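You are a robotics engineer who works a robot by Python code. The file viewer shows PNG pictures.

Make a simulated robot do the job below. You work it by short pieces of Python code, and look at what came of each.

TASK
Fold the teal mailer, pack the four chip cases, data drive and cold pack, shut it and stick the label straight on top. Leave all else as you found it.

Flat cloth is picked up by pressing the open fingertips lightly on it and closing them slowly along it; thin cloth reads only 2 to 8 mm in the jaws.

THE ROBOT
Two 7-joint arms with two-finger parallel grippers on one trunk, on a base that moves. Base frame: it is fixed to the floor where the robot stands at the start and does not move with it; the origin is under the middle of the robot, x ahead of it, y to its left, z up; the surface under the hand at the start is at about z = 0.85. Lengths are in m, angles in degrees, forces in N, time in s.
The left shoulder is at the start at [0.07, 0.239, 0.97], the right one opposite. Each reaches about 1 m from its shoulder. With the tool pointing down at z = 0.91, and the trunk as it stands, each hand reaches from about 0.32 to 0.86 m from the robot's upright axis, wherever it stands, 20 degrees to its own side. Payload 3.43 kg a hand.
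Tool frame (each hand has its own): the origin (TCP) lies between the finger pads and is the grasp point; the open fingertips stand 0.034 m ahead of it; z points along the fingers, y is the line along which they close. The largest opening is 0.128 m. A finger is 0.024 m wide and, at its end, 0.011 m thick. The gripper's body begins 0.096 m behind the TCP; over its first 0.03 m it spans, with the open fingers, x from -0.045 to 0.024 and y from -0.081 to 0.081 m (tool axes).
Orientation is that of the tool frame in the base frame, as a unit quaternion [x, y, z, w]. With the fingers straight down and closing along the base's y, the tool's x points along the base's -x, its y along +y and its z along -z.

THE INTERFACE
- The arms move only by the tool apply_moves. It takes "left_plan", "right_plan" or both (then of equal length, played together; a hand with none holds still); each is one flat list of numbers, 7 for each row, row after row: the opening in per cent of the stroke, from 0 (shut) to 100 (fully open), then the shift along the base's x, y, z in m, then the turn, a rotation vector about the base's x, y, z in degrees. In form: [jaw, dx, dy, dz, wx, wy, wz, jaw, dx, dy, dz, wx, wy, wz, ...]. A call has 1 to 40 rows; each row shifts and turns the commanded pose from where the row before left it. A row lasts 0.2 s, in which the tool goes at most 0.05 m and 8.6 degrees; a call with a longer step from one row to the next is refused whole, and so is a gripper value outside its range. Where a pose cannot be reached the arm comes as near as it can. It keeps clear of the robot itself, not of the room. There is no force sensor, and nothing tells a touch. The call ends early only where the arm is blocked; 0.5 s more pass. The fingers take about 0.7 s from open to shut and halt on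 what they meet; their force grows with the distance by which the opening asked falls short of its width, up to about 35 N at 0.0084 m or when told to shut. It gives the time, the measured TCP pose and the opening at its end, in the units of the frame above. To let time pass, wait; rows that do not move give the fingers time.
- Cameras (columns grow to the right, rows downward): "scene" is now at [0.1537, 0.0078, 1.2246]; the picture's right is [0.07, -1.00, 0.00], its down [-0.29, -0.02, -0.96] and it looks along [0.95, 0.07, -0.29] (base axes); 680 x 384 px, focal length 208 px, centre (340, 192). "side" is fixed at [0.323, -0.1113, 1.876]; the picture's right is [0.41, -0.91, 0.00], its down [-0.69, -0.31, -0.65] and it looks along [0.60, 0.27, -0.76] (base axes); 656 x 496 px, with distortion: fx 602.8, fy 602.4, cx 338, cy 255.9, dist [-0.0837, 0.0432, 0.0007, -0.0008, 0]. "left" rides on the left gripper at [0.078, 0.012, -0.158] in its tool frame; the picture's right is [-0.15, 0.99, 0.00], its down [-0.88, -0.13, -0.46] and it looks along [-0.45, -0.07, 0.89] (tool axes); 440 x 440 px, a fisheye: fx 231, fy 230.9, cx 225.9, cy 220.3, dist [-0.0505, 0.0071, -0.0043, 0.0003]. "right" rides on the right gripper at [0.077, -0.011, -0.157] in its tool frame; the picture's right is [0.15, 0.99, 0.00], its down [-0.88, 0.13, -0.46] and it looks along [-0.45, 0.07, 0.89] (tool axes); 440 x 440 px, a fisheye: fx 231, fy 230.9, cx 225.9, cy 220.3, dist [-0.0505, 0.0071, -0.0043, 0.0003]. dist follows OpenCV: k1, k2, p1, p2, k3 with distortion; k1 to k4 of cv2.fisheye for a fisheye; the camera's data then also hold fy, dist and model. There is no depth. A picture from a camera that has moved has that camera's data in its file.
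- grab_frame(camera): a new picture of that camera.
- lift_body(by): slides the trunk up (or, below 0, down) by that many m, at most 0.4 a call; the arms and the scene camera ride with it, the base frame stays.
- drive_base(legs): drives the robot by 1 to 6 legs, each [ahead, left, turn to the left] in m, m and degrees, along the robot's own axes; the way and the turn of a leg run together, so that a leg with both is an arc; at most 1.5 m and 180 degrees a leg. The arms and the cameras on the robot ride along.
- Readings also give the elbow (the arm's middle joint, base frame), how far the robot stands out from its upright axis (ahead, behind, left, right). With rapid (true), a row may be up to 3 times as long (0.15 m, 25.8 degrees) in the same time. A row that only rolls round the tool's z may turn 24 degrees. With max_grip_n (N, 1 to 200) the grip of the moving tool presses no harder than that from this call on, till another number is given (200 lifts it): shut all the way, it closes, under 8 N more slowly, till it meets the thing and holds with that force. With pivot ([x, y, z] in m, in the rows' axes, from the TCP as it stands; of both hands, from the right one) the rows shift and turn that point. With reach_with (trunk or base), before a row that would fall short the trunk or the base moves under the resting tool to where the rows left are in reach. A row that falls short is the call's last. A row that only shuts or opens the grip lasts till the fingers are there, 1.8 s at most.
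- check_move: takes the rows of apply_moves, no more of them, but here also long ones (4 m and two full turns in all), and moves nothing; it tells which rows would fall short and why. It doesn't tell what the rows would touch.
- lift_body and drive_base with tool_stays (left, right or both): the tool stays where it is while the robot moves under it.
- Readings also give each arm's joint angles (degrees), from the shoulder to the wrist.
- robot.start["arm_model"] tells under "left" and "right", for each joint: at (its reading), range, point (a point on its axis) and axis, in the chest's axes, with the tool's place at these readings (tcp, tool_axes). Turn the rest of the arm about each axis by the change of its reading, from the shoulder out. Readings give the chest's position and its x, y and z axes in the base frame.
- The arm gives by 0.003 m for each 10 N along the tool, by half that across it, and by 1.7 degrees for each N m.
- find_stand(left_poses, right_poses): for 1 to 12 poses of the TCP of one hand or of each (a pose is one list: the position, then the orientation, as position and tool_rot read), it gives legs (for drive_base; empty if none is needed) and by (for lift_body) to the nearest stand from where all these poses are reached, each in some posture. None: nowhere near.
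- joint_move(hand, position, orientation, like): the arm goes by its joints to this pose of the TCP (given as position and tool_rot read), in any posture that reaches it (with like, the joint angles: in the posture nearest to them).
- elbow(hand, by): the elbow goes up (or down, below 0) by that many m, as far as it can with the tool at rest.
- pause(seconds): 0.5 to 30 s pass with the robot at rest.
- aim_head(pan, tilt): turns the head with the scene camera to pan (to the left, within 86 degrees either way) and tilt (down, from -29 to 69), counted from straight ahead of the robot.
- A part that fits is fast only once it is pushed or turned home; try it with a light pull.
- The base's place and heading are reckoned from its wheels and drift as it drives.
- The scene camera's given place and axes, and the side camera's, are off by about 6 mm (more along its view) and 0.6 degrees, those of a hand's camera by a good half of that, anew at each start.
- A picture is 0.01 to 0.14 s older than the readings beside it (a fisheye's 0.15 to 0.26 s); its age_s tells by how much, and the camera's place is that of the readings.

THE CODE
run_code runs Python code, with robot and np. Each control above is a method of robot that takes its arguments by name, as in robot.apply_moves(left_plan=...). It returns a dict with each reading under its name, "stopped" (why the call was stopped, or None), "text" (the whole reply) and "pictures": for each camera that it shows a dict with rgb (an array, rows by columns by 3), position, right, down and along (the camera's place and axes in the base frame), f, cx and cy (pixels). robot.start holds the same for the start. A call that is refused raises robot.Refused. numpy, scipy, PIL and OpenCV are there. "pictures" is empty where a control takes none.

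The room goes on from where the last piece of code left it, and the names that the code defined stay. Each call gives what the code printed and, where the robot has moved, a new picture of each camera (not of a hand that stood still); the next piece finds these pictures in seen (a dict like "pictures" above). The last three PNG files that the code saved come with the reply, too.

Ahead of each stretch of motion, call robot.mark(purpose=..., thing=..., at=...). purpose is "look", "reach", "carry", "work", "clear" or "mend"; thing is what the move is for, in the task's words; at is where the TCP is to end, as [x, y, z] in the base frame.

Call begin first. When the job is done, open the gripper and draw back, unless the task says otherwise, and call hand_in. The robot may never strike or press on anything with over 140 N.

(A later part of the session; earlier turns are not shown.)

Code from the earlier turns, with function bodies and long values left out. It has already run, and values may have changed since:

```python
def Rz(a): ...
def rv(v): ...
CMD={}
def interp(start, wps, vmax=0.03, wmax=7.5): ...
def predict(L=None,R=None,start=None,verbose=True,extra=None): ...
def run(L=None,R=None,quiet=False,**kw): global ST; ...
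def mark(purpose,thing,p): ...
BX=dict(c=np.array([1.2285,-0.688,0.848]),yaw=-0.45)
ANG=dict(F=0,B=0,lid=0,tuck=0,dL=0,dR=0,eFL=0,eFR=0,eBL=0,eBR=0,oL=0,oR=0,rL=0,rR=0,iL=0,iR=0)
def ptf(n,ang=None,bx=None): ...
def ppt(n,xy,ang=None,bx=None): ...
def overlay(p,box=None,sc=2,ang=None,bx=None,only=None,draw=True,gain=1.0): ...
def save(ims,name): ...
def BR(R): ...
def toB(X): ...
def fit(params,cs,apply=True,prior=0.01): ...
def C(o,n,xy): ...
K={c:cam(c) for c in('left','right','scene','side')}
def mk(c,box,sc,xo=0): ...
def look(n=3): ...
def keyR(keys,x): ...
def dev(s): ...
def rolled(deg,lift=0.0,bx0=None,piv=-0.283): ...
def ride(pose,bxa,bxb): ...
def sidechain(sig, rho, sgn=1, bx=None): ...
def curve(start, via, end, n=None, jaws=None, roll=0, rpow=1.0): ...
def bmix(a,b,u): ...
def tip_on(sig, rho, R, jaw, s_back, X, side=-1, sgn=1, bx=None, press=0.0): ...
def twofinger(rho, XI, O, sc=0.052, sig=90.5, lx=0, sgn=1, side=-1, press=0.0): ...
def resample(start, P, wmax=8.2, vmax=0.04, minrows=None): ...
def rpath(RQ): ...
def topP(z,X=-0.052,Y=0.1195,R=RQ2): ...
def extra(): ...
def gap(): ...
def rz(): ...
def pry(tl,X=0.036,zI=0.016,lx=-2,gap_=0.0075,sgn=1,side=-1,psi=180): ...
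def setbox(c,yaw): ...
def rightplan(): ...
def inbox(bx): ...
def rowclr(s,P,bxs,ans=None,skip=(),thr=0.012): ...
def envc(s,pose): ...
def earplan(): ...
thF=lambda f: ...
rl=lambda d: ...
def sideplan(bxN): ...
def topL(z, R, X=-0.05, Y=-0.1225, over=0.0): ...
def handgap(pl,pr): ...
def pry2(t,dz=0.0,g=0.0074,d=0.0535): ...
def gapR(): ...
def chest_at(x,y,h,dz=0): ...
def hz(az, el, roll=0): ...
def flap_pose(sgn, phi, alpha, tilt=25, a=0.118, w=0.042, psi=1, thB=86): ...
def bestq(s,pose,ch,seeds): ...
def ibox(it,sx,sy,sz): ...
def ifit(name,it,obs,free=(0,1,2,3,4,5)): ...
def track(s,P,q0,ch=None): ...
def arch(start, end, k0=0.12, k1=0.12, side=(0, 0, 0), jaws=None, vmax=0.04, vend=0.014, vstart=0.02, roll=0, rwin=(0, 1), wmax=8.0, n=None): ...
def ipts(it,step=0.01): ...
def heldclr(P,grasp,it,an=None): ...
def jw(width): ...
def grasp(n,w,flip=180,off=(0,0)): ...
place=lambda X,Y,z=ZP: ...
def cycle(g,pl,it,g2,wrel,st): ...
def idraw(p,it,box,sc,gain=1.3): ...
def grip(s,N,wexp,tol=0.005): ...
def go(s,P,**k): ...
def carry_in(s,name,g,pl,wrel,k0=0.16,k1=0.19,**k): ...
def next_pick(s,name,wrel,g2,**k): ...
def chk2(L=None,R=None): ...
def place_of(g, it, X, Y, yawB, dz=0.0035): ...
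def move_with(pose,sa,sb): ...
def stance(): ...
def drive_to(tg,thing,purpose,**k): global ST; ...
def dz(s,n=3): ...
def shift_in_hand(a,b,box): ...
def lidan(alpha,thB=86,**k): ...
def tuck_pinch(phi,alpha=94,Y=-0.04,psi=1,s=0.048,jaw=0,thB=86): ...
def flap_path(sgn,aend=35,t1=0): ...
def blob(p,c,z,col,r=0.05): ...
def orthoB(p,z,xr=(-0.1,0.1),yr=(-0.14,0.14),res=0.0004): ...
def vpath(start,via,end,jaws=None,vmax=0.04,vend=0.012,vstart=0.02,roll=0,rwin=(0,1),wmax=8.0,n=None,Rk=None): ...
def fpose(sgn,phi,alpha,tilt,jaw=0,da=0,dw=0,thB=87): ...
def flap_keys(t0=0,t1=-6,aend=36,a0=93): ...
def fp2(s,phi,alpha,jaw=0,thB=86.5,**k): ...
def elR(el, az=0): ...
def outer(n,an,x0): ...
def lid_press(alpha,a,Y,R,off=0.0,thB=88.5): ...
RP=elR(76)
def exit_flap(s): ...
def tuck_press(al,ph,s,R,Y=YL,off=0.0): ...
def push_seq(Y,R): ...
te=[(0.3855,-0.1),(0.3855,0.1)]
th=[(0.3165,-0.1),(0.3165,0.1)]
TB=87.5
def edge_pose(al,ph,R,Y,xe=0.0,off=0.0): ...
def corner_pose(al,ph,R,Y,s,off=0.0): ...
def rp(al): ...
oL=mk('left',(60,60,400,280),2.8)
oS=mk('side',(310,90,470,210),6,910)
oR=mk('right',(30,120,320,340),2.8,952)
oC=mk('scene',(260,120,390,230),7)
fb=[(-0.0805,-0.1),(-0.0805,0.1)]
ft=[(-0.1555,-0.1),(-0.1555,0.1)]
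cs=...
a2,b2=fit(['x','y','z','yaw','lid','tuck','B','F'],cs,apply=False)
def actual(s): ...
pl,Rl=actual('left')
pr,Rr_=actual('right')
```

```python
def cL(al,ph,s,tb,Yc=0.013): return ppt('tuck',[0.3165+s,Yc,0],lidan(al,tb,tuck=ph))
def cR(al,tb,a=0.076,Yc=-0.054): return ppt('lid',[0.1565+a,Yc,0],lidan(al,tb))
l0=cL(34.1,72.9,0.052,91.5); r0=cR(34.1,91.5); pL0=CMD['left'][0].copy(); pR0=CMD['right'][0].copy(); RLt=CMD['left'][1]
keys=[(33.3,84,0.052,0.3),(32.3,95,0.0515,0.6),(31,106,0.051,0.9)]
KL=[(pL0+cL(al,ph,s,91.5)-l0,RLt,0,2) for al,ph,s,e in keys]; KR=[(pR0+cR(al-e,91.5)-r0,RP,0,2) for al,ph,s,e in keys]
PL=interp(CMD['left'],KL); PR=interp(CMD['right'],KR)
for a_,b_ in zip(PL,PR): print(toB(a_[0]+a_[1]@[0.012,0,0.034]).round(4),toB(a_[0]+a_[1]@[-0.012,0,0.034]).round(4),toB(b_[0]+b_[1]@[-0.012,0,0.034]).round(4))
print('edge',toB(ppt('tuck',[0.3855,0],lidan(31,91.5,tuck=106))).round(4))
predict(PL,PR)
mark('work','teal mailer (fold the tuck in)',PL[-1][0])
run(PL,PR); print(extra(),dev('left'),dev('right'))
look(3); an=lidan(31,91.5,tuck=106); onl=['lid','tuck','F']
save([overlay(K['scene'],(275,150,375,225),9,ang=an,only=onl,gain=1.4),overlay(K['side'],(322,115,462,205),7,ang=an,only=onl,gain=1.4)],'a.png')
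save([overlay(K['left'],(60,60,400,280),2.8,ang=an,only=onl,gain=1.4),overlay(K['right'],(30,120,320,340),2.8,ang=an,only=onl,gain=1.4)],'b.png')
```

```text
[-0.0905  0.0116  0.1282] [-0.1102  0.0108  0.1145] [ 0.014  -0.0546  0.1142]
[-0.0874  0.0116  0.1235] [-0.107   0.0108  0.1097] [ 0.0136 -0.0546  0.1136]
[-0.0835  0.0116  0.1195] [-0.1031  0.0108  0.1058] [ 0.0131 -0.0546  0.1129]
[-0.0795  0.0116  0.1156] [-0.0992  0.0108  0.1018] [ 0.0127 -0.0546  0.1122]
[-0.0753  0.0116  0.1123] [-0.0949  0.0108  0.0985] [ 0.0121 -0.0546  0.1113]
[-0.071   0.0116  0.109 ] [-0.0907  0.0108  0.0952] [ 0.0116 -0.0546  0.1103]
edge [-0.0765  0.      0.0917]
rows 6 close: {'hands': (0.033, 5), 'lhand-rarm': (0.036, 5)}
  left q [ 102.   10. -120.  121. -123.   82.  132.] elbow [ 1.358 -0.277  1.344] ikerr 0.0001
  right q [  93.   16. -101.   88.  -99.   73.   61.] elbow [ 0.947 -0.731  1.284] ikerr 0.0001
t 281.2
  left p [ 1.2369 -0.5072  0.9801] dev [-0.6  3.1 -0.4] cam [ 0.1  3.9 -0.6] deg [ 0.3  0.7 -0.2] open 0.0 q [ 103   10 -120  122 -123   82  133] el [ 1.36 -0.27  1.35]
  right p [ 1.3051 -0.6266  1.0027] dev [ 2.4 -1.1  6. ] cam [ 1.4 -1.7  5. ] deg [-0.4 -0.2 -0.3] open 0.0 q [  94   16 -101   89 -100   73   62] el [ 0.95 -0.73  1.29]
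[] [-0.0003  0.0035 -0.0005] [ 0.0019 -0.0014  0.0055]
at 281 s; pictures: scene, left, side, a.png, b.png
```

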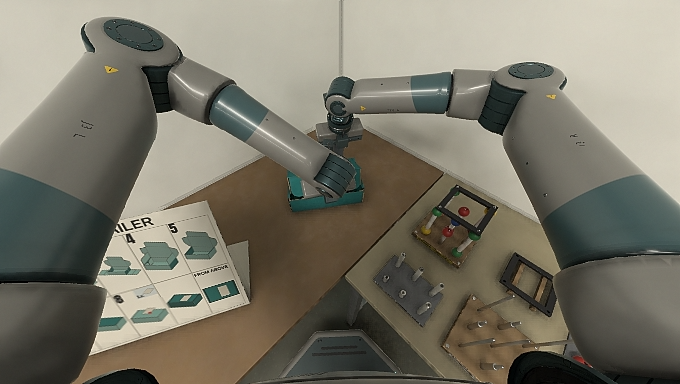

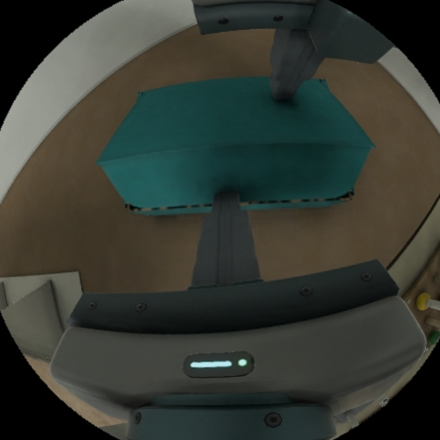

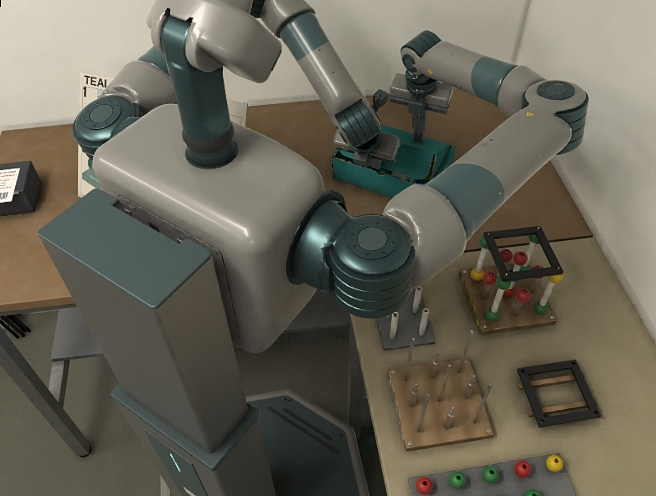

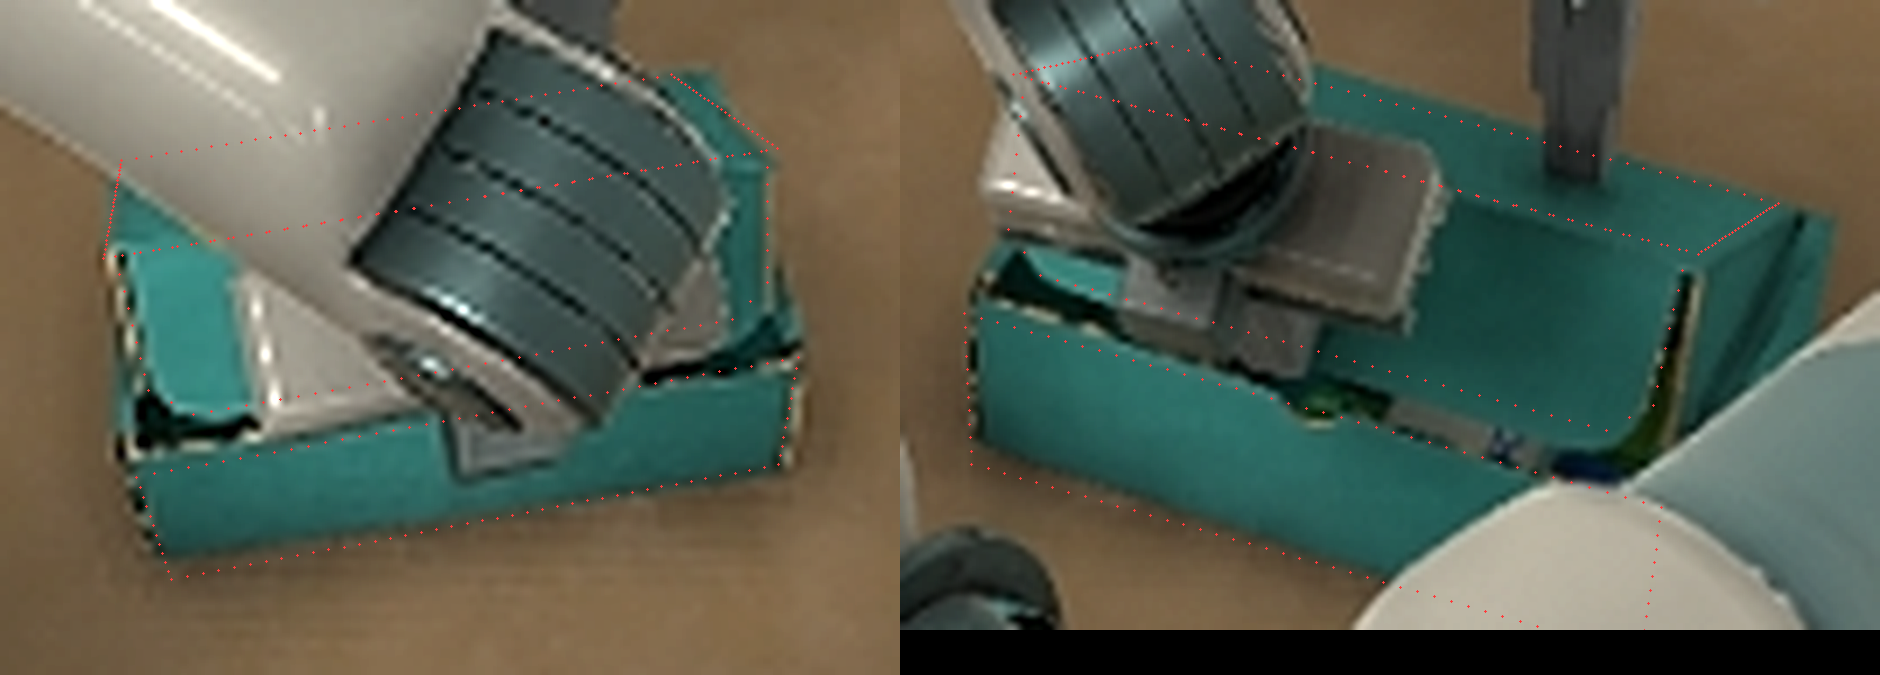

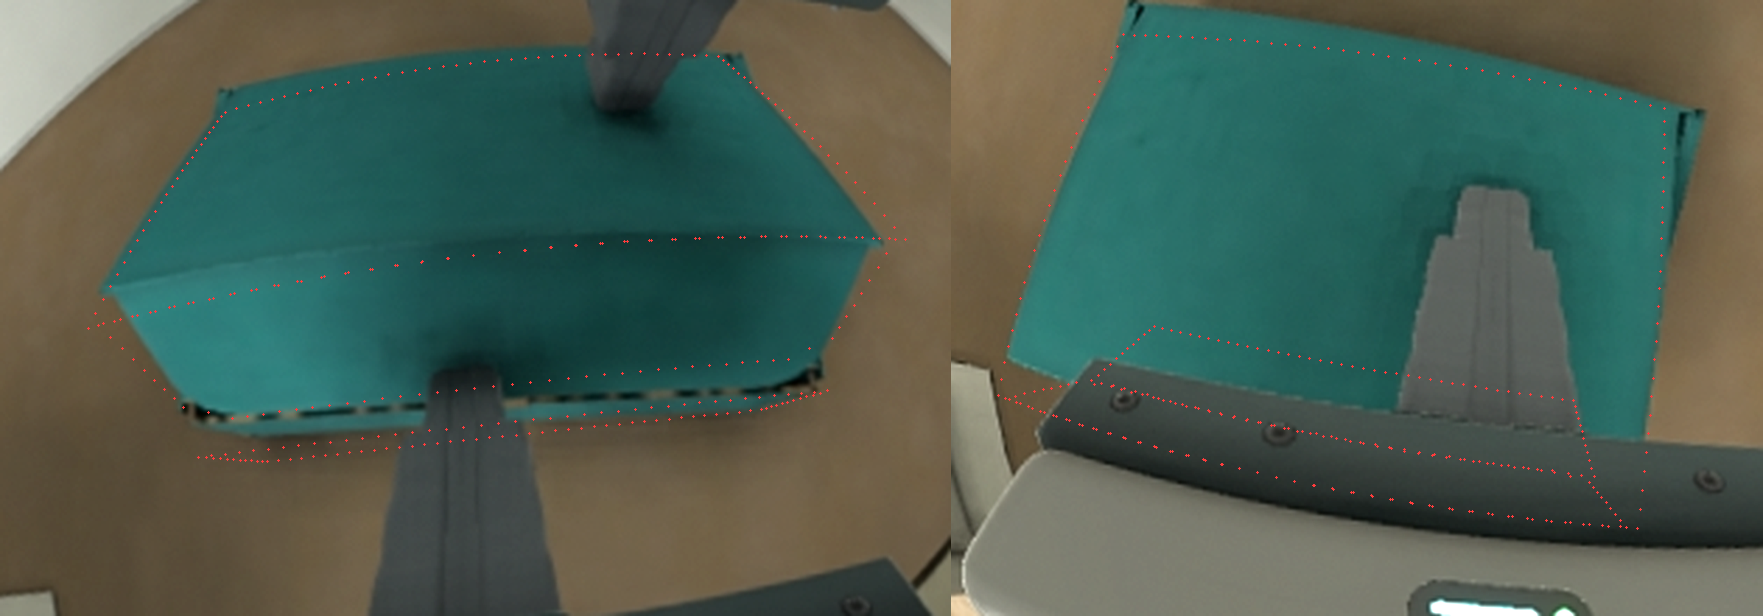

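```python
oL=mk('left',(60,60,400,280),2.8); oS=mk('side',(322,115,462,205),7,900); oR=mk('right',(30,120,320,340),2.8,952); oC=mk('scene',(275,150,375,225),9)
cs=[C(oL(101,289),'lid',(0.3165,0.1175)),C(oL(883,241),'lid',(0.3165,-0.1175)),C(oL(235,415),'tuck',te),C(oL(380,405),'tuck',te),C(oL(560,397),'tuck',te),C(oL(760,386),'tuck',te),C(oL(450,241),'tuck',th),
    C(oS(1400,400),'tuck',te),C(oS(1570,449),'tuck',te),C(oL(219,91),'B',(0.1565,0.124)),C(oL(742,55),'B',(0.1565,-0.124)),C(oR(1130,2),'B',(0.1565,0.124)),C(oR(1705,111),'B',(0.1565,-0.124)),C(oR(1008,357),'lid',(0.3165,0.1175)),
    C(oS(978,438),'F',(-0.0805,0.124)),C(oS(1370,575),'F',fb),C(oS(976,291),'F',(-0.1555,0.124)),C(oS(1500,464),'F',ft),C(oC(160,556),'F',(-0.0805,0.126)),C(oC(790,468),'F',(-0.0805,-0.126)),C(oC(125,457),'F',(-0.1555,0.126)),C(oC(801,355),'F',(-0.1555,-0.126)),
    C(oL(300,418),'F',ft),C(oL(680,395),'F',ft),C(oL(330,434),'F',fb),C(oL(680,415),'F',fb)]
ANG.update(lidan(31,91.5,tuck=95))
a2,b2=fit(['x','y','z','yaw','lid','tuck','B','F'],cs,apply=False)
def rel(a_,b_,n,xy): return (Rz(-np.radians(b_['yaw']))@(ppt(n,xy,a_,b_)-b_['c'])).round(4)
print('alpha',180-a2['B']-a2['lid'],'edge',rel(a2,b2,'tuck',[0.3855,0]),'Ftop',rel(a2,b2,'F',[-0.1555,0]))
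save([overlay(K['scene'],(275,150,375,225),9,ang=a2,bx=b2,only=onl,gain=1.4),overlay(K['side'],(322,115,462,205),7,ang=a2,bx=b2,only=onl,gain=1.4)],'a.png')
save([overlay(K['left'],(90,120,390,230),6,ang=a2,bx=b2,only=onl,gain=1.6)],'b.png')
```

```text
x 1321.6±0.7, y -576.1±0.6, z 848.9±0.8, yaw -34.1±0.1, lid 62.5±0.9, tuck 94.0±0.6, B 88.4±0.7, F 86.2±0.7 
 res [ 0.2  1.2  3.4  1.   0.5  0.2 -0.7  0.3 -0.2 -1.2 -0.6  3.8 -0.5 -1.
 -0.1  1.2 -0.7 -3.7 -1.1 -1.6 -0.1  0.4  1.  -0.4 -0.3  0.2 -0.7 -0.
  0.2 -1.2  0.  -0.1 -0.5 -0.4  0.5 -0.2  0.3 -0.  -0. ]
alpha 29.11467242967978 edge [-0.0865  0.      0.0913] Ftop [-0.0855 -0.      0.0748]
at 281 s; pictures: a.png, b.png
```

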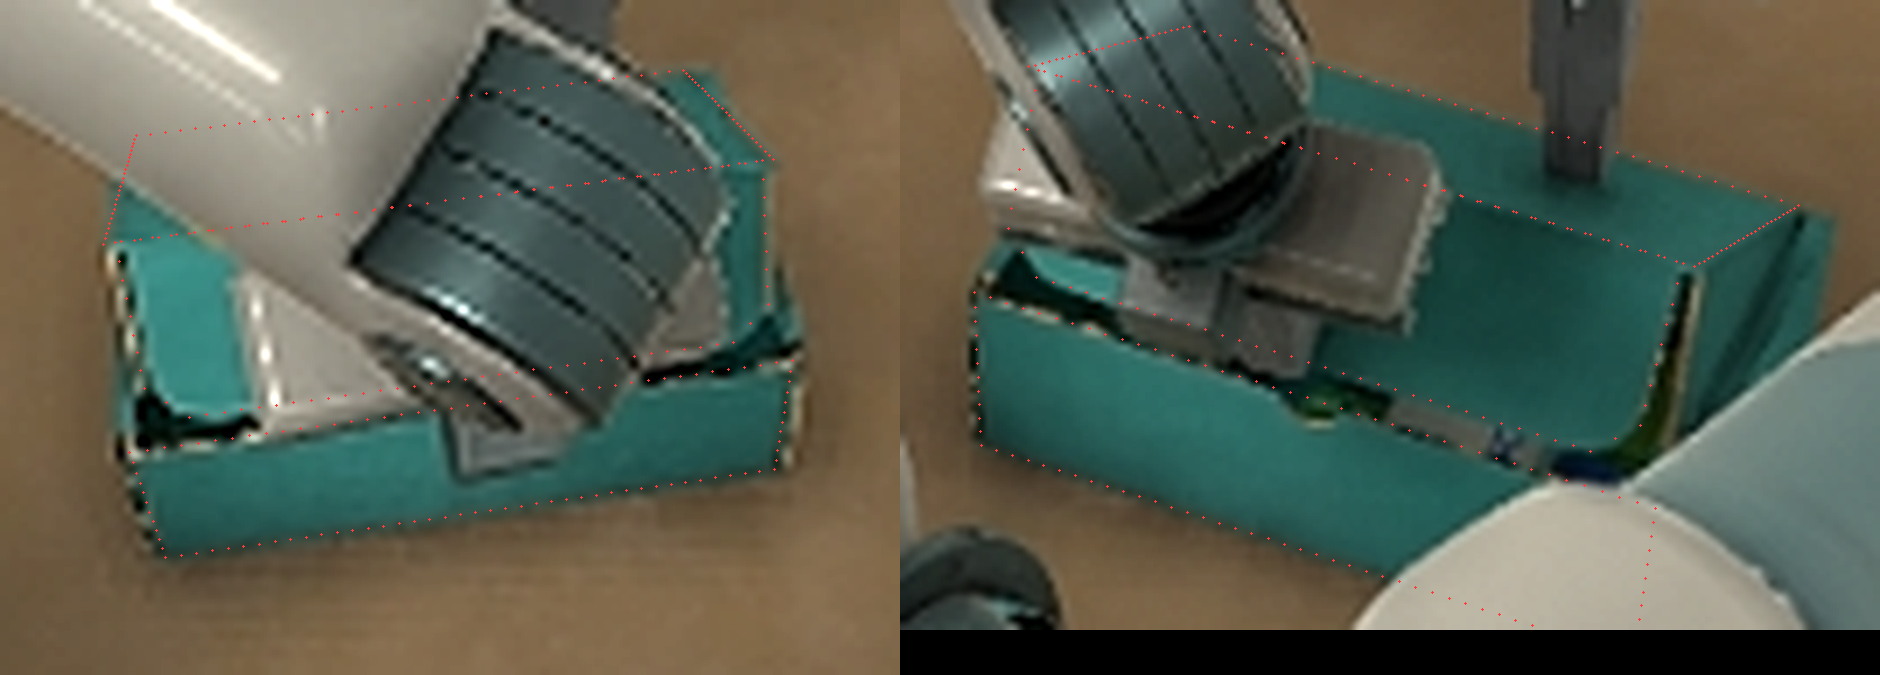

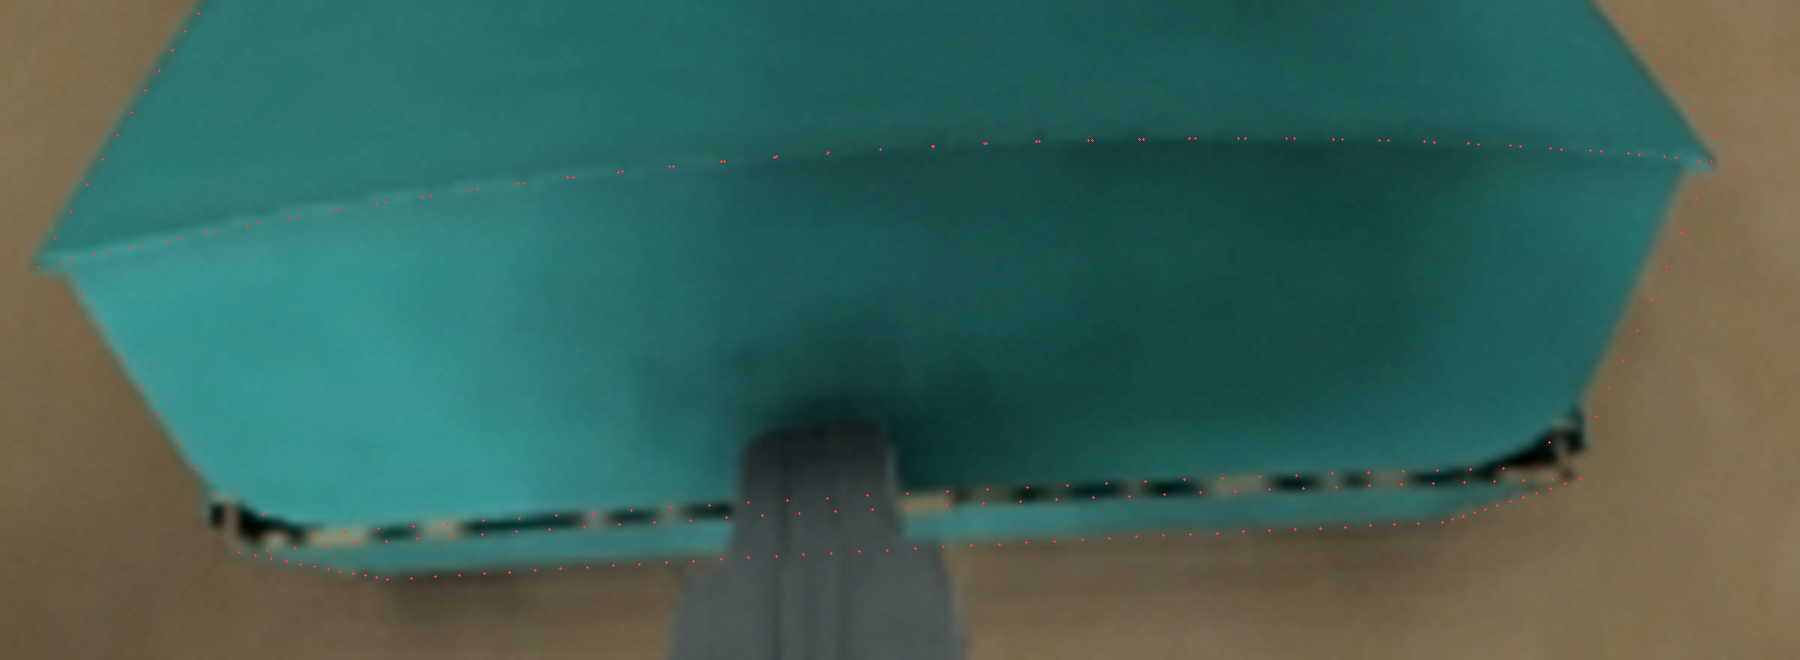

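```python
BX['c']=np.r_[b2['c'][:2],0.8505]; BX['yaw']=b2['yaw']; ANG.update(a2); ZV=b2['c'][2]
pl,Rl=actual('left'); pr,Rr_=actual('right')
A,o=ptf('tuck',ANG,b2); qL=(pl+Rl@[0.012,0,0.034]-o)@A-[0.3165,0,0]; A,o=ptf('lid',ANG,b2); qR=(pr+Rr_@[-0.012,0,0.034]-o)@A-[0.1565,0,0]; print(qL.round(4),qR.round(4))
tb=88.4
l0=cL(29.1,94,qL[0],tb); r0=cR(29.1,tb,qR[0]); pL0=CMD['left'][0].copy(); pR0=CMD['right'][0].copy(); xb=BR(np.array([1.,0,0])); yb=BR(np.array([0,1.,0]))
keys=[(28,99.5,0.0012,0.3),(26.5,104,0.0025,0.6)]
KL=[(pL0+cL(al,ph,qL[0],tb)-l0+xb*e-yb*e*0.5,RLt,0,2) for al,ph,e,x_ in keys]; KR=[(pR0+cR(al-x_,tb,qR[0])-r0+yb*e*0.4,RP,0,2) for al,ph,e,x_ in keys]
PL=interp(CMD['left'],KL); PR=interp(CMD['right'],KR)
for a_,b_ in zip(PL,PR): print(toB(a_[0]+a_[1]@[0.012,0,0.034]).round(4),toB(a_[0]+a_[1]@[-0.012,0,0.034]).round(4),toB(b_[0]+b_[1]@[-0.012,0,0.034]).round(4))
print('edge',toB(ppt('tuck',[0.3855,0],lidan(26.5,tb,tuck=104))).round(4))
predict(PL,PR)
```

```text
[ 0.049   0.0128 -0.0017] [ 0.0828 -0.0518 -0.0014]
[-0.0748  0.0098  0.1066] [-0.0944  0.008   0.0928] [ 0.0081 -0.0515  0.1095]
[-0.0723  0.0095  0.1042] [-0.0919  0.0077  0.0905] [ 0.0076 -0.0513  0.1086]
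[-0.0702  0.0091  0.1017] [-0.0898  0.0074  0.0879] [ 0.0071 -0.051   0.1074]
[-0.068   0.0088  0.0991] [-0.0876  0.007   0.0854] [ 0.0065 -0.0507  0.1062]
edge [-0.0755  0.      0.08  ]
rows 4 close: {'hands': (0.023, 3), 'lhand-rarm': (0.029, 3)}
  left q [ 102.   10. -121.  119. -124.   80.  132.] elbow [ 1.358 -0.278  1.339] ikerr 0.0
  right q [  92.   16. -101.   88. -100.   73.   61.] elbow [ 0.947 -0.731  1.28 ] ikerr 0.0
at 281 s; pictures: none, as the robot has not moved
```

```python
def about(pose,pt_tool,Rn,d=np.zeros(3)):
    c_=pose[0]+pose[1]@np.array(pt_tool); return (c_+d-Rn@np.array(pt_tool),Rn,pose[2])
RP0=CMD['right'][1]
KR=[about(CMD['right'],[-0.012,0,0.034],rv(yb*t_)@RP0,cR(al-x_,tb,qR[0])-r0+yb*e*0.4)+(2,) for (al,ph,e,x_),t_ in zip(keys,(3,6))]
PR=interp(CMD['right'],KR); print(BR(np.eye(3)).T@PR[-1][1][:,2])
predict(PL,PR)
mark('work','teal mailer (fold the tuck in)',PL[-1][0])
run(PL,PR); print(extra(),dev('left'),dev('right'))
look(3); an=lidan(26.5,tb,tuck=103); onl=['lid','tuck','F']
save([overlay(K['scene'],(275,150,375,225),9,ang=an,only=onl,gain=1.4),overlay(K['side'],(322,115,462,205),7,ang=an,only=onl,gain=1.4)],'a.png')
save([overlay(K['left'],(60,60,400,280),2.8,ang=an,only=onl,gain=1.4),overlay(K['right'],(30,100,320,320),2.8,ang=an,only=onl,gain=1.4)],'b.png')
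save([overlay(K['left'],(90,120,390,230),6,draw=False,gain=1.6)],'c.png')
```

```text
[ 0.1382  0.0217 -0.9902]
rows 4 close: {'hands': (0.036, 0), 'lhand-rarm': (0.041, 0)}
  left q [ 102.   10. -121.  119. -124.   80.  132.] elbow [ 1.358 -0.278  1.339] ikerr 0.0
  right q [  92.   14. -100.   82.  -93.   76.   55.] elbow [ 0.959 -0.722  1.277] ikerr 0.0
t 282.4
  left p [ 1.2443 -0.5148  0.9693] dev [-0.2  1.8 -1.3] cam [-0.3  3.1 -2.1] deg [ 0.4  0.7 -0.2] open 0.0 q [ 102   10 -121  120 -124   81  132] el [ 1.36 -0.28  1.34]
  right p [ 1.3049 -0.6267  0.9976] dev [ 0.3 -1.2  5.5] cam [ 0.9 -1.5  4.7] deg [-0.8 -0.2 -0.6] open 0.0 q [  93   14 -100   83  -94   76   57] el [ 0.96 -0.72  1.28]
[] [-0.0003  0.0025 -0.0017] [ 0.0006 -0.0013  0.0051]
at 282 s; pictures: scene, right, left, side, a.png, b.png, c.png
```

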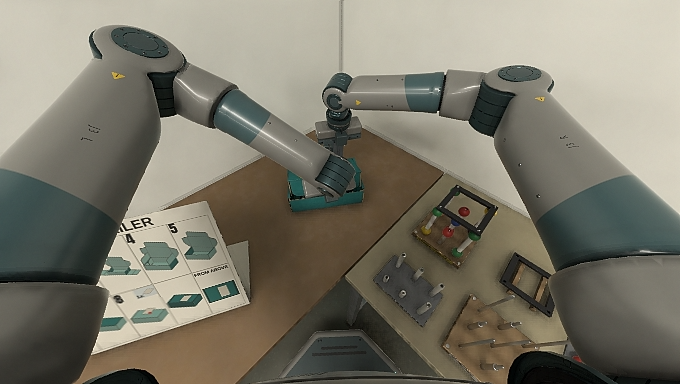

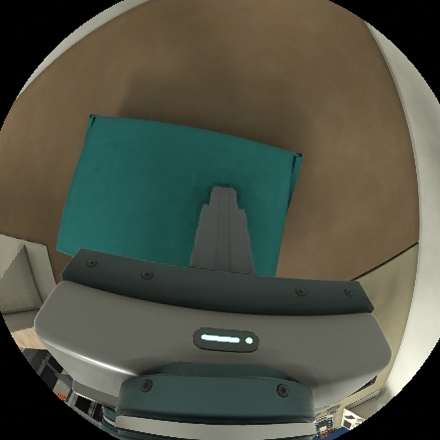

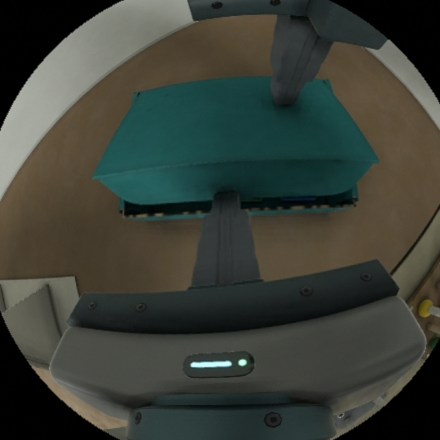

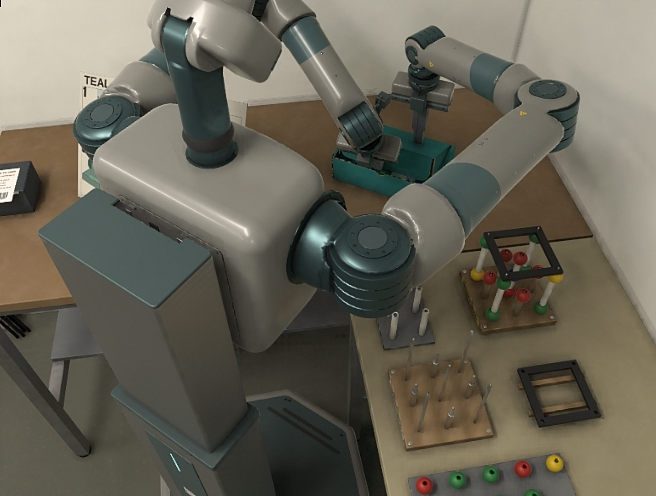

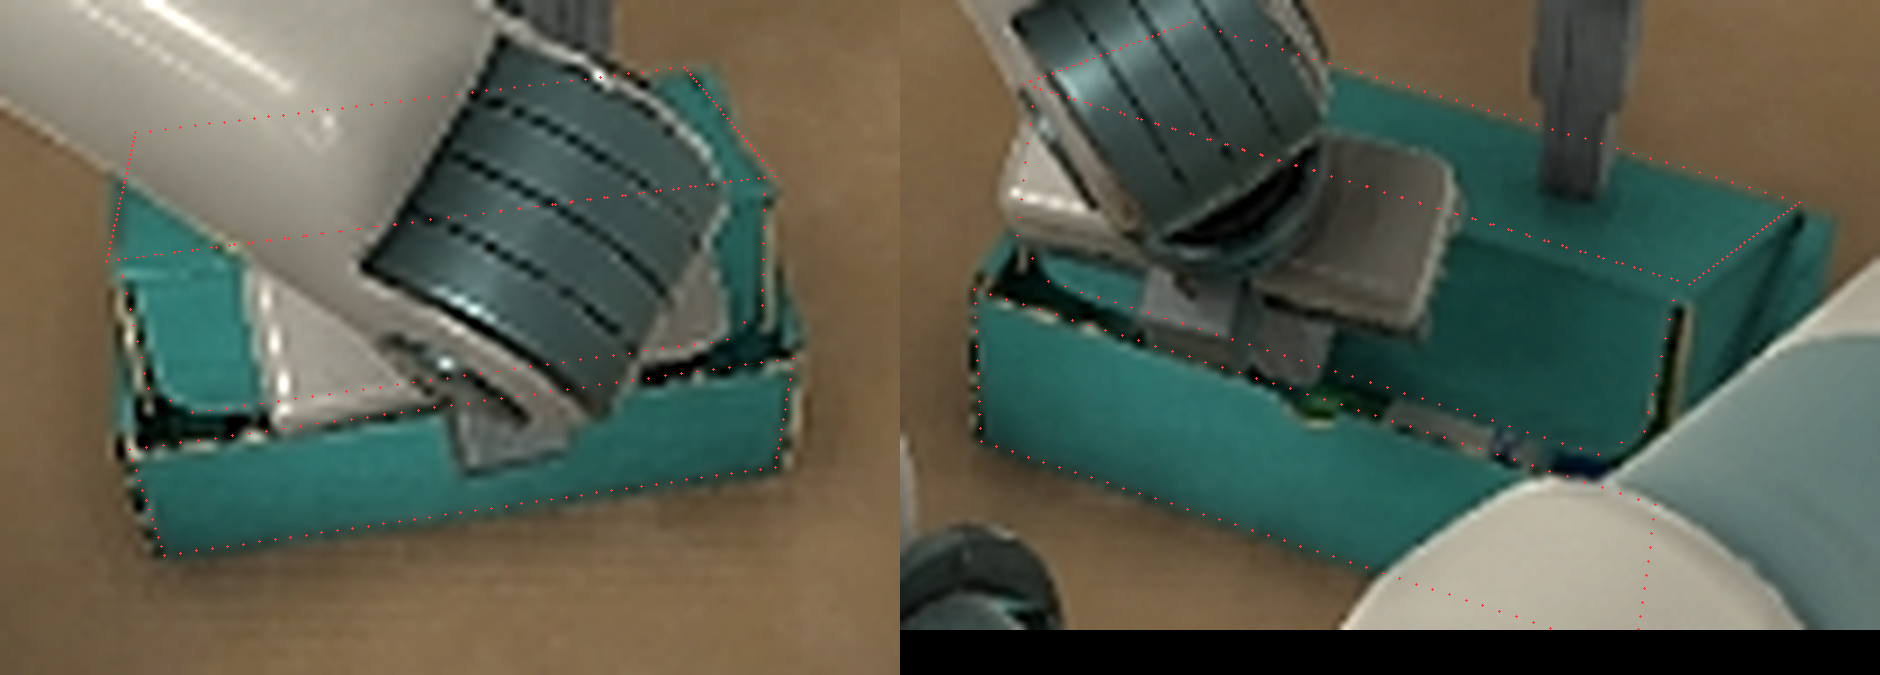

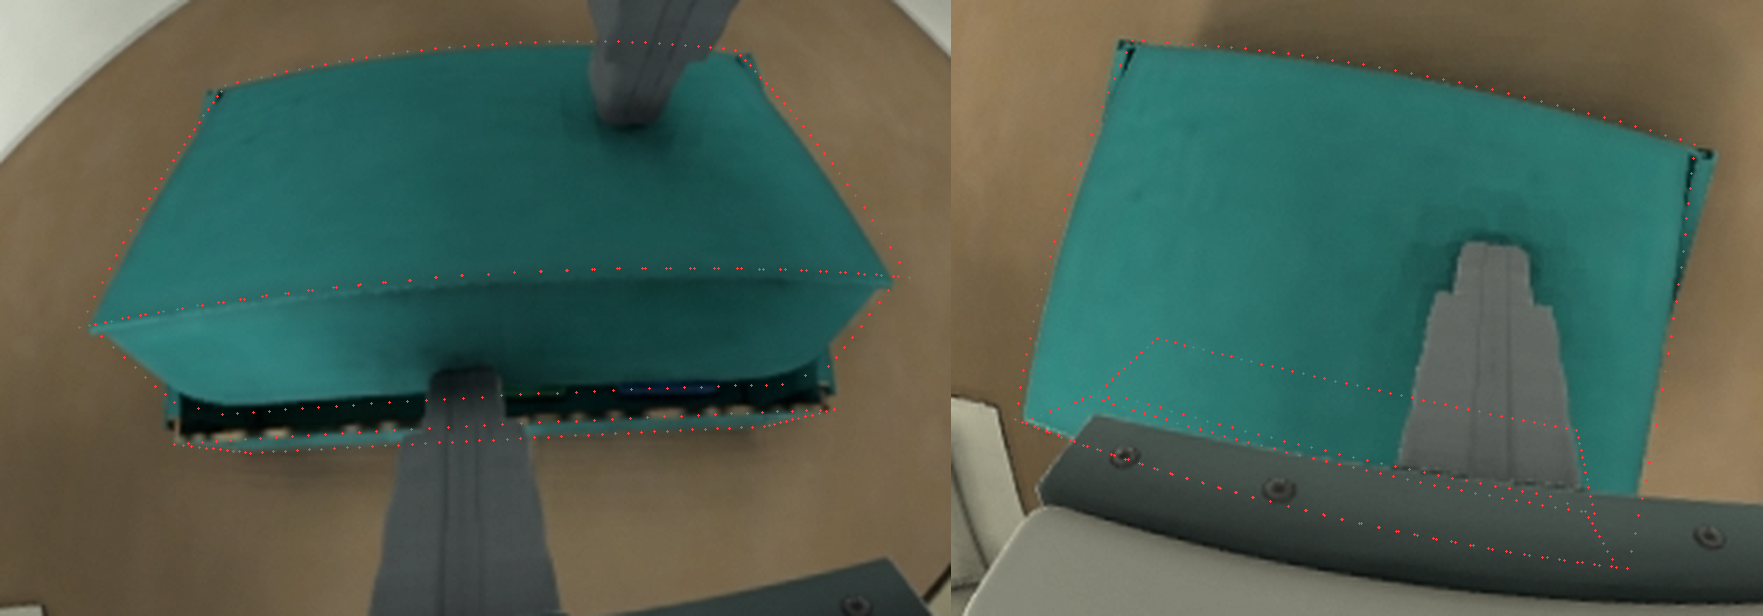

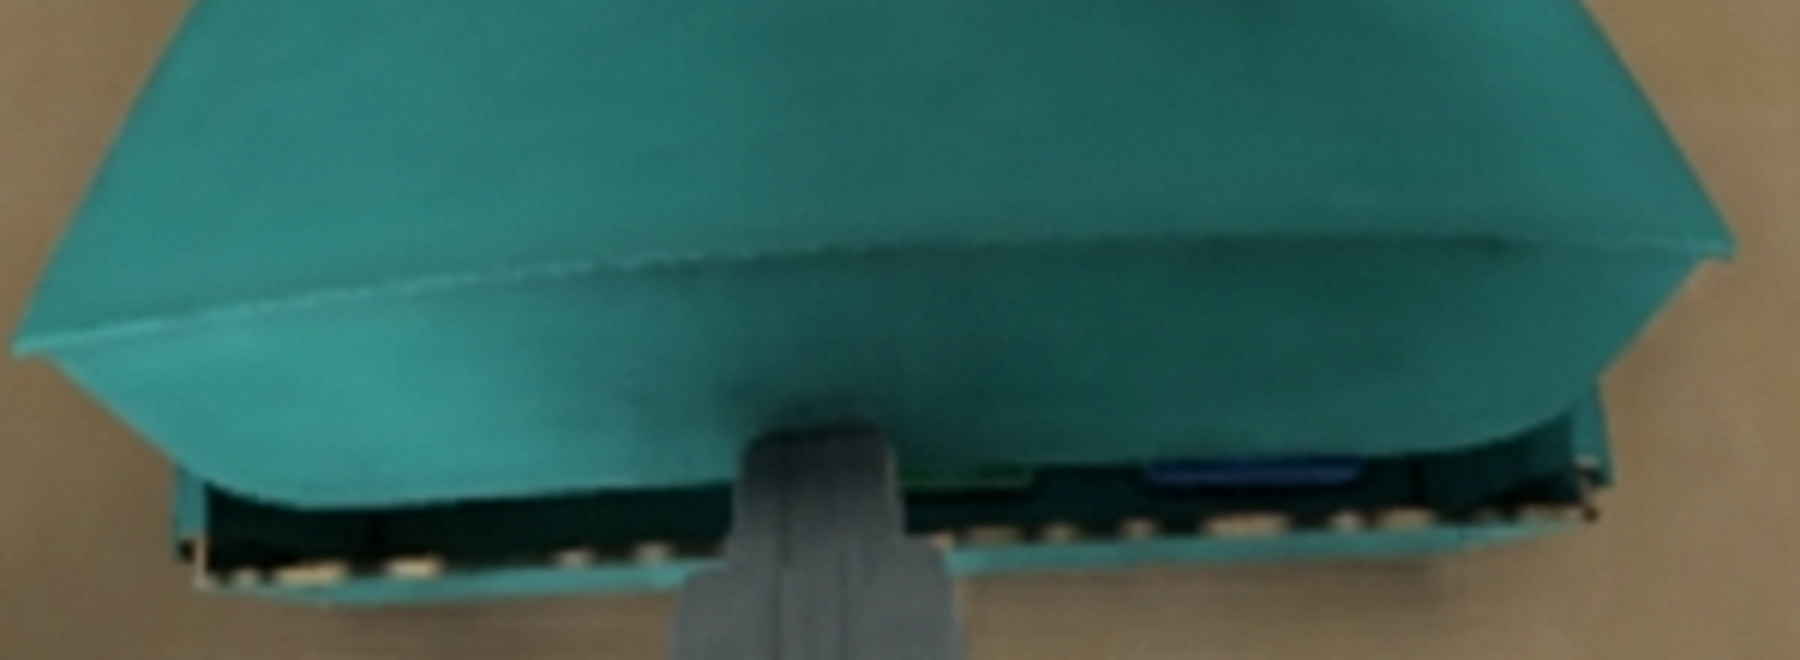

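```python
zb=np.array([0,0,1.]); pL0=CMD['left'][0].copy(); R_0=CMD['right']; r0=cR(26,tb,0.083)
KL=[(pL0-xb*0.0025-zb*0.0045,RLt,0,1),(pL0-xb*0.0055-zb*0.008,RLt,0,1),(pL0-xb*0.009-zb*0.008,RLt,0,1),(pL0-xb*0.014-zb*0.005,RLt,0,1),(pL0-xb*0.024+zb*0.003,RLt,0,1),(pL0-xb*0.038+zb*0.016,RLt,0,1)]
KR=[(R_0[0]+cR(al,tb,0.083)-r0,R_0[1],0,1) for al in (24.1,22.2,20.3,18.2,16,14)]
PL=interp(CMD['left'],KL); PR=interp(CMD['right'],KR)
for a_,b_ in zip(PL,PR): print(toB(a_[0]+a_[1]@[0.012,0,0.034]).round(4),toB(a_[0]+a_[1]@[-0.012,0,0.034]).round(4),toB(b_[0]+b_[1]@[-0.012,0,0.034]).round(4))
predict(PL,PR)
mark('work','teal mailer (shut the lid)',PR[-1][0])
run(PL,PR); print(extra(),dev('left'),dev('right'))
look(3); an=lidan(14,tb,tuck=92); onl=['lid','tuck','F']
save([overlay(K['scene'],(275,150,375,225),9,ang=an,only=onl,gain=1.4),overlay(K['side'],(322,115,462,205),7,ang=an,only=onl,gain=1.4)],'a.png')
save([overlay(K['left'],(60,30,400,250),2.8,ang=an,only=onl,gain=1.4),overlay(K['right'],(30,100,320,320),2.8,ang=an,only=onl,gain=1.4)],'b.png')
```

```text
[-0.0705  0.0088  0.0946] [-0.0901  0.007   0.0809] [ 0.0053 -0.0507  0.1038]
[-0.0735  0.0088  0.0911] [-0.0931  0.007   0.0774] [ 0.0042 -0.0507  0.1012]
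[-0.077   0.0088  0.0911] [-0.0966  0.007   0.0774] [ 0.0032 -0.0507  0.0987]
[-0.082   0.0088  0.0941] [-0.1016  0.007   0.0804] [ 0.0022 -0.0507  0.0958]
[-0.092   0.0088  0.1021] [-0.1116  0.007   0.0884] [ 0.0013 -0.0507  0.0927]
[-0.106   0.0088  0.1151] [-0.1256  0.007   0.1014] [ 0.0005 -0.0507  0.0899]
rows 6 close: {'hands': (0.038, 0), 'lhand-rarm': (0.056, 0)}
  left q [ 103.    8. -119.  125. -122.   85.  137.] elbow [ 1.351 -0.287  1.348] ikerr 0.0001
  right q [  91.   15. -101.   83.  -95.   75.   56.] elbow [ 0.957 -0.724  1.268] ikerr 0.0
t 284.1
  left p [ 1.2124 -0.4962  0.9874] dev [-0.7 -1.   0.8] cam [ 0.9  0.5 -0.6] deg [-0.   0.2 -0.1] open 0.0 q [ 103    8 -119  126 -122   85  137] el [ 1.35 -0.29  1.35]
  right p [ 1.3007 -0.6229  0.9819] dev [ 1.  -0.7  6.1] cam [ 0.4 -1.7  4.6] deg [-0.7 -0.1 -0.6] open 0.0 q [  92   15 -101   84  -95   75   58] el [ 0.96 -0.72  1.27]
[] [ 0.0001 -0.0002  0.0001] [ 0.0007 -0.0012  0.0054]
at 284 s; pictures: scene, right, left, side, a.png, b.png
```

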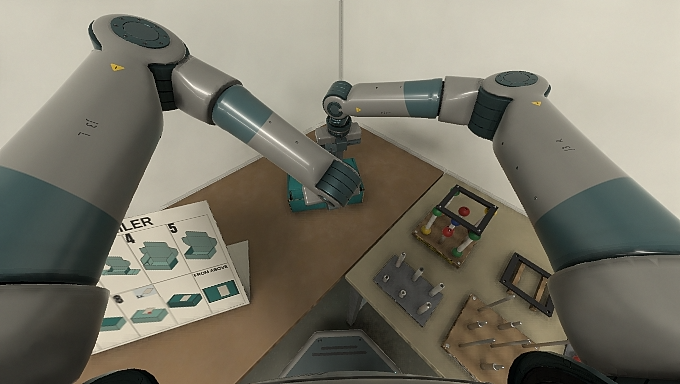

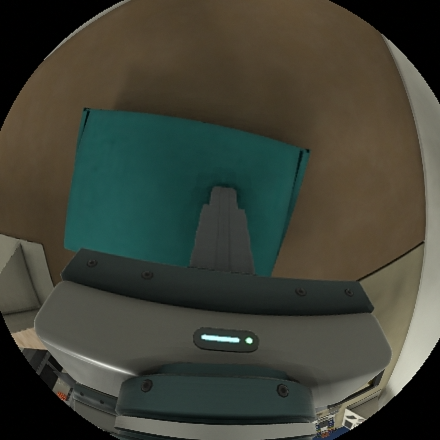

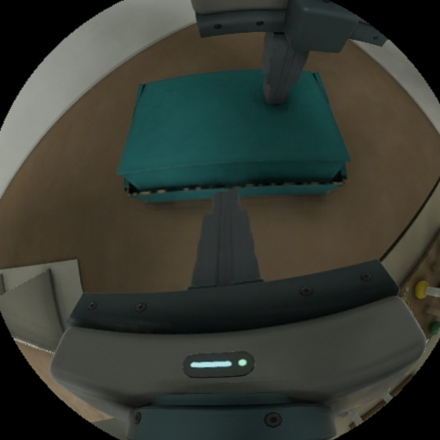

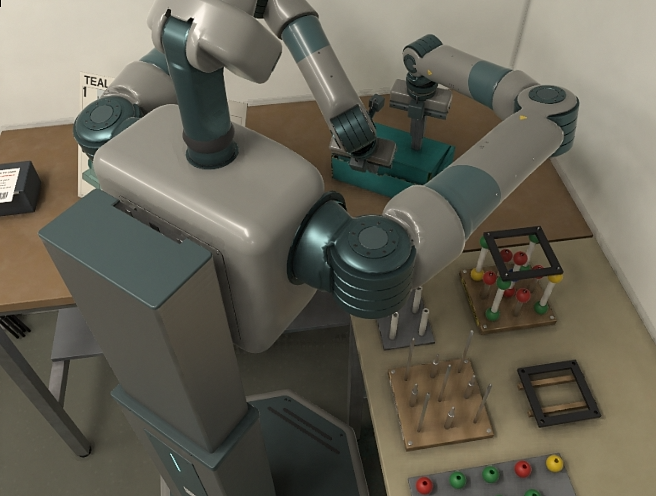

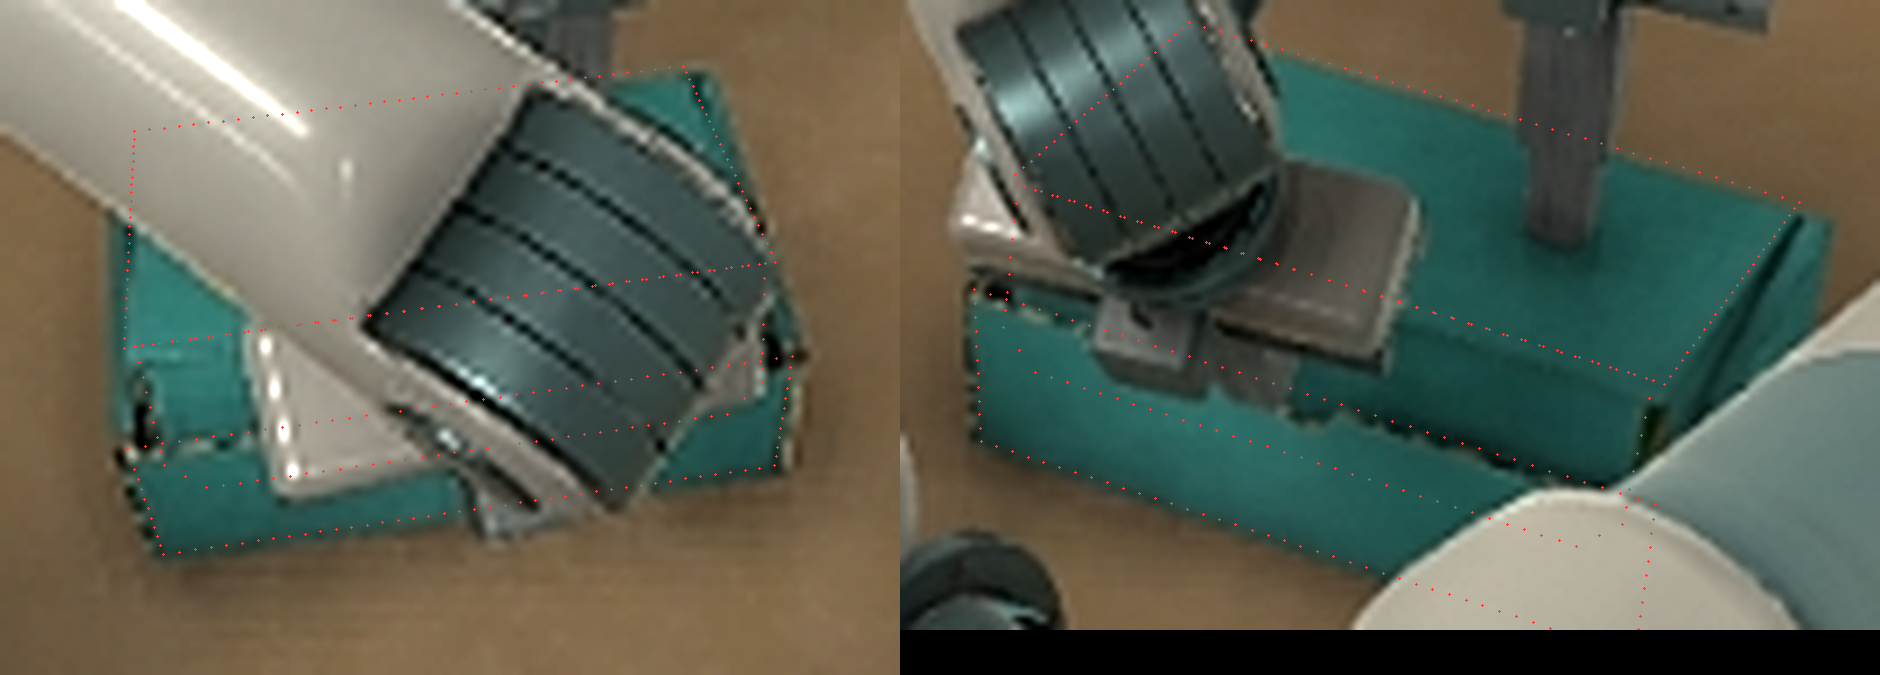

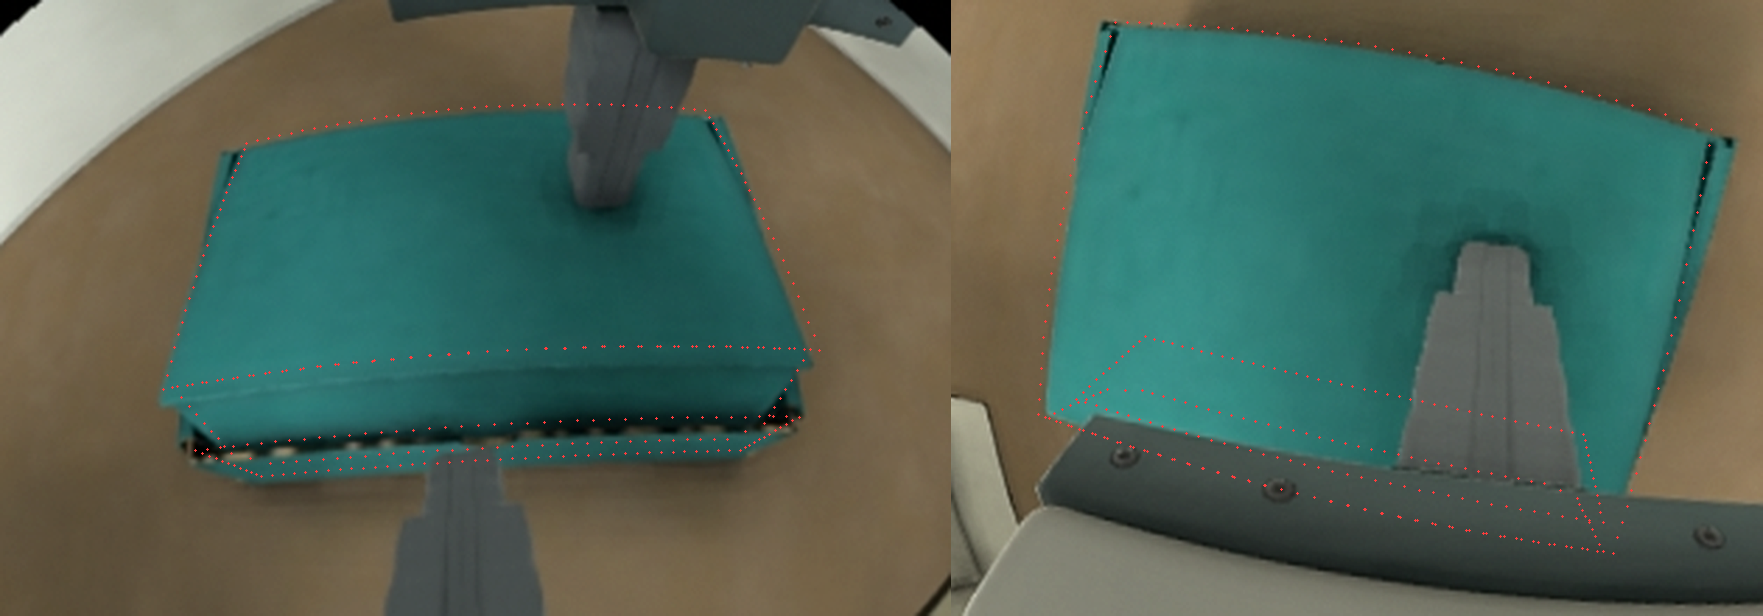

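```python
R_0=CMD['right']; r0=cR(13.5,tb,0.083)
KR=[(R_0[0]+cR(al,tb,0.083)-r0,R_0[1],0,1) for al in (10,6.5,3.5,1,-1,-2.3)]
PR=interp(CMD['right'],KR)
print(toB(PR[-1][0]+PR[-1][1]@[-0.012,0,0.034]).round(4)); predict(None,PR)
mark('work','teal mailer (press the lid shut)',PR[-1][0])
run(None,PR); print(extra(),dev('right'))
look(3); an=lidan(-1,tb,tuck=90); onl=['lid','F']
save([overlay(K['scene'],(275,150,375,225),9,draw=False,gain=1.4),overlay(K['side'],(322,115,462,205),7,draw=False,gain=1.4)],'a.png')
save([overlay(K['left'],(100,50,380,220),6,draw=False,gain=1.6)],'b.png')
save([overlay(K['left'],(60,30,400,250),2.8,ang=an,only=onl,gain=1.4),overlay(K['right'],(30,80,340,300),2.8,ang=an,only=onl,gain=1.4)],'c.png')
```

```text
[-0.0017 -0.0507  0.0672]
rows 6 close: {'lhand-rarm': (0.058, 5)}
  right q [  89.   14. -101.   83.  -96.   73.   57.] elbow [ 0.958 -0.724  1.254] ikerr 0.0
t 285.4
  left p [ 1.2124 -0.4959  0.9874] dev [-0.6 -0.6  0.8] cam [ 0.8  0.7 -0.6] deg [ 0.   0.3 -0.1] open 0.0 q [ 103    8 -119  126 -122   85  137] el [ 1.35 -0.29  1.35]
  right p [ 1.2968 -0.6224  0.9611] dev [-1.1 -1.5  8. ] cam [ 0.4 -1.9  6.2] deg [-0.6  0.1 -0.3] open 0.0 q [  90   15 -101   84  -96   74   58] el [ 0.96 -0.72  1.26]
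[] [-0.0004 -0.0017  0.0071]
at 285 s; pictures: scene, right, side, a.png, b.png, c.png
```

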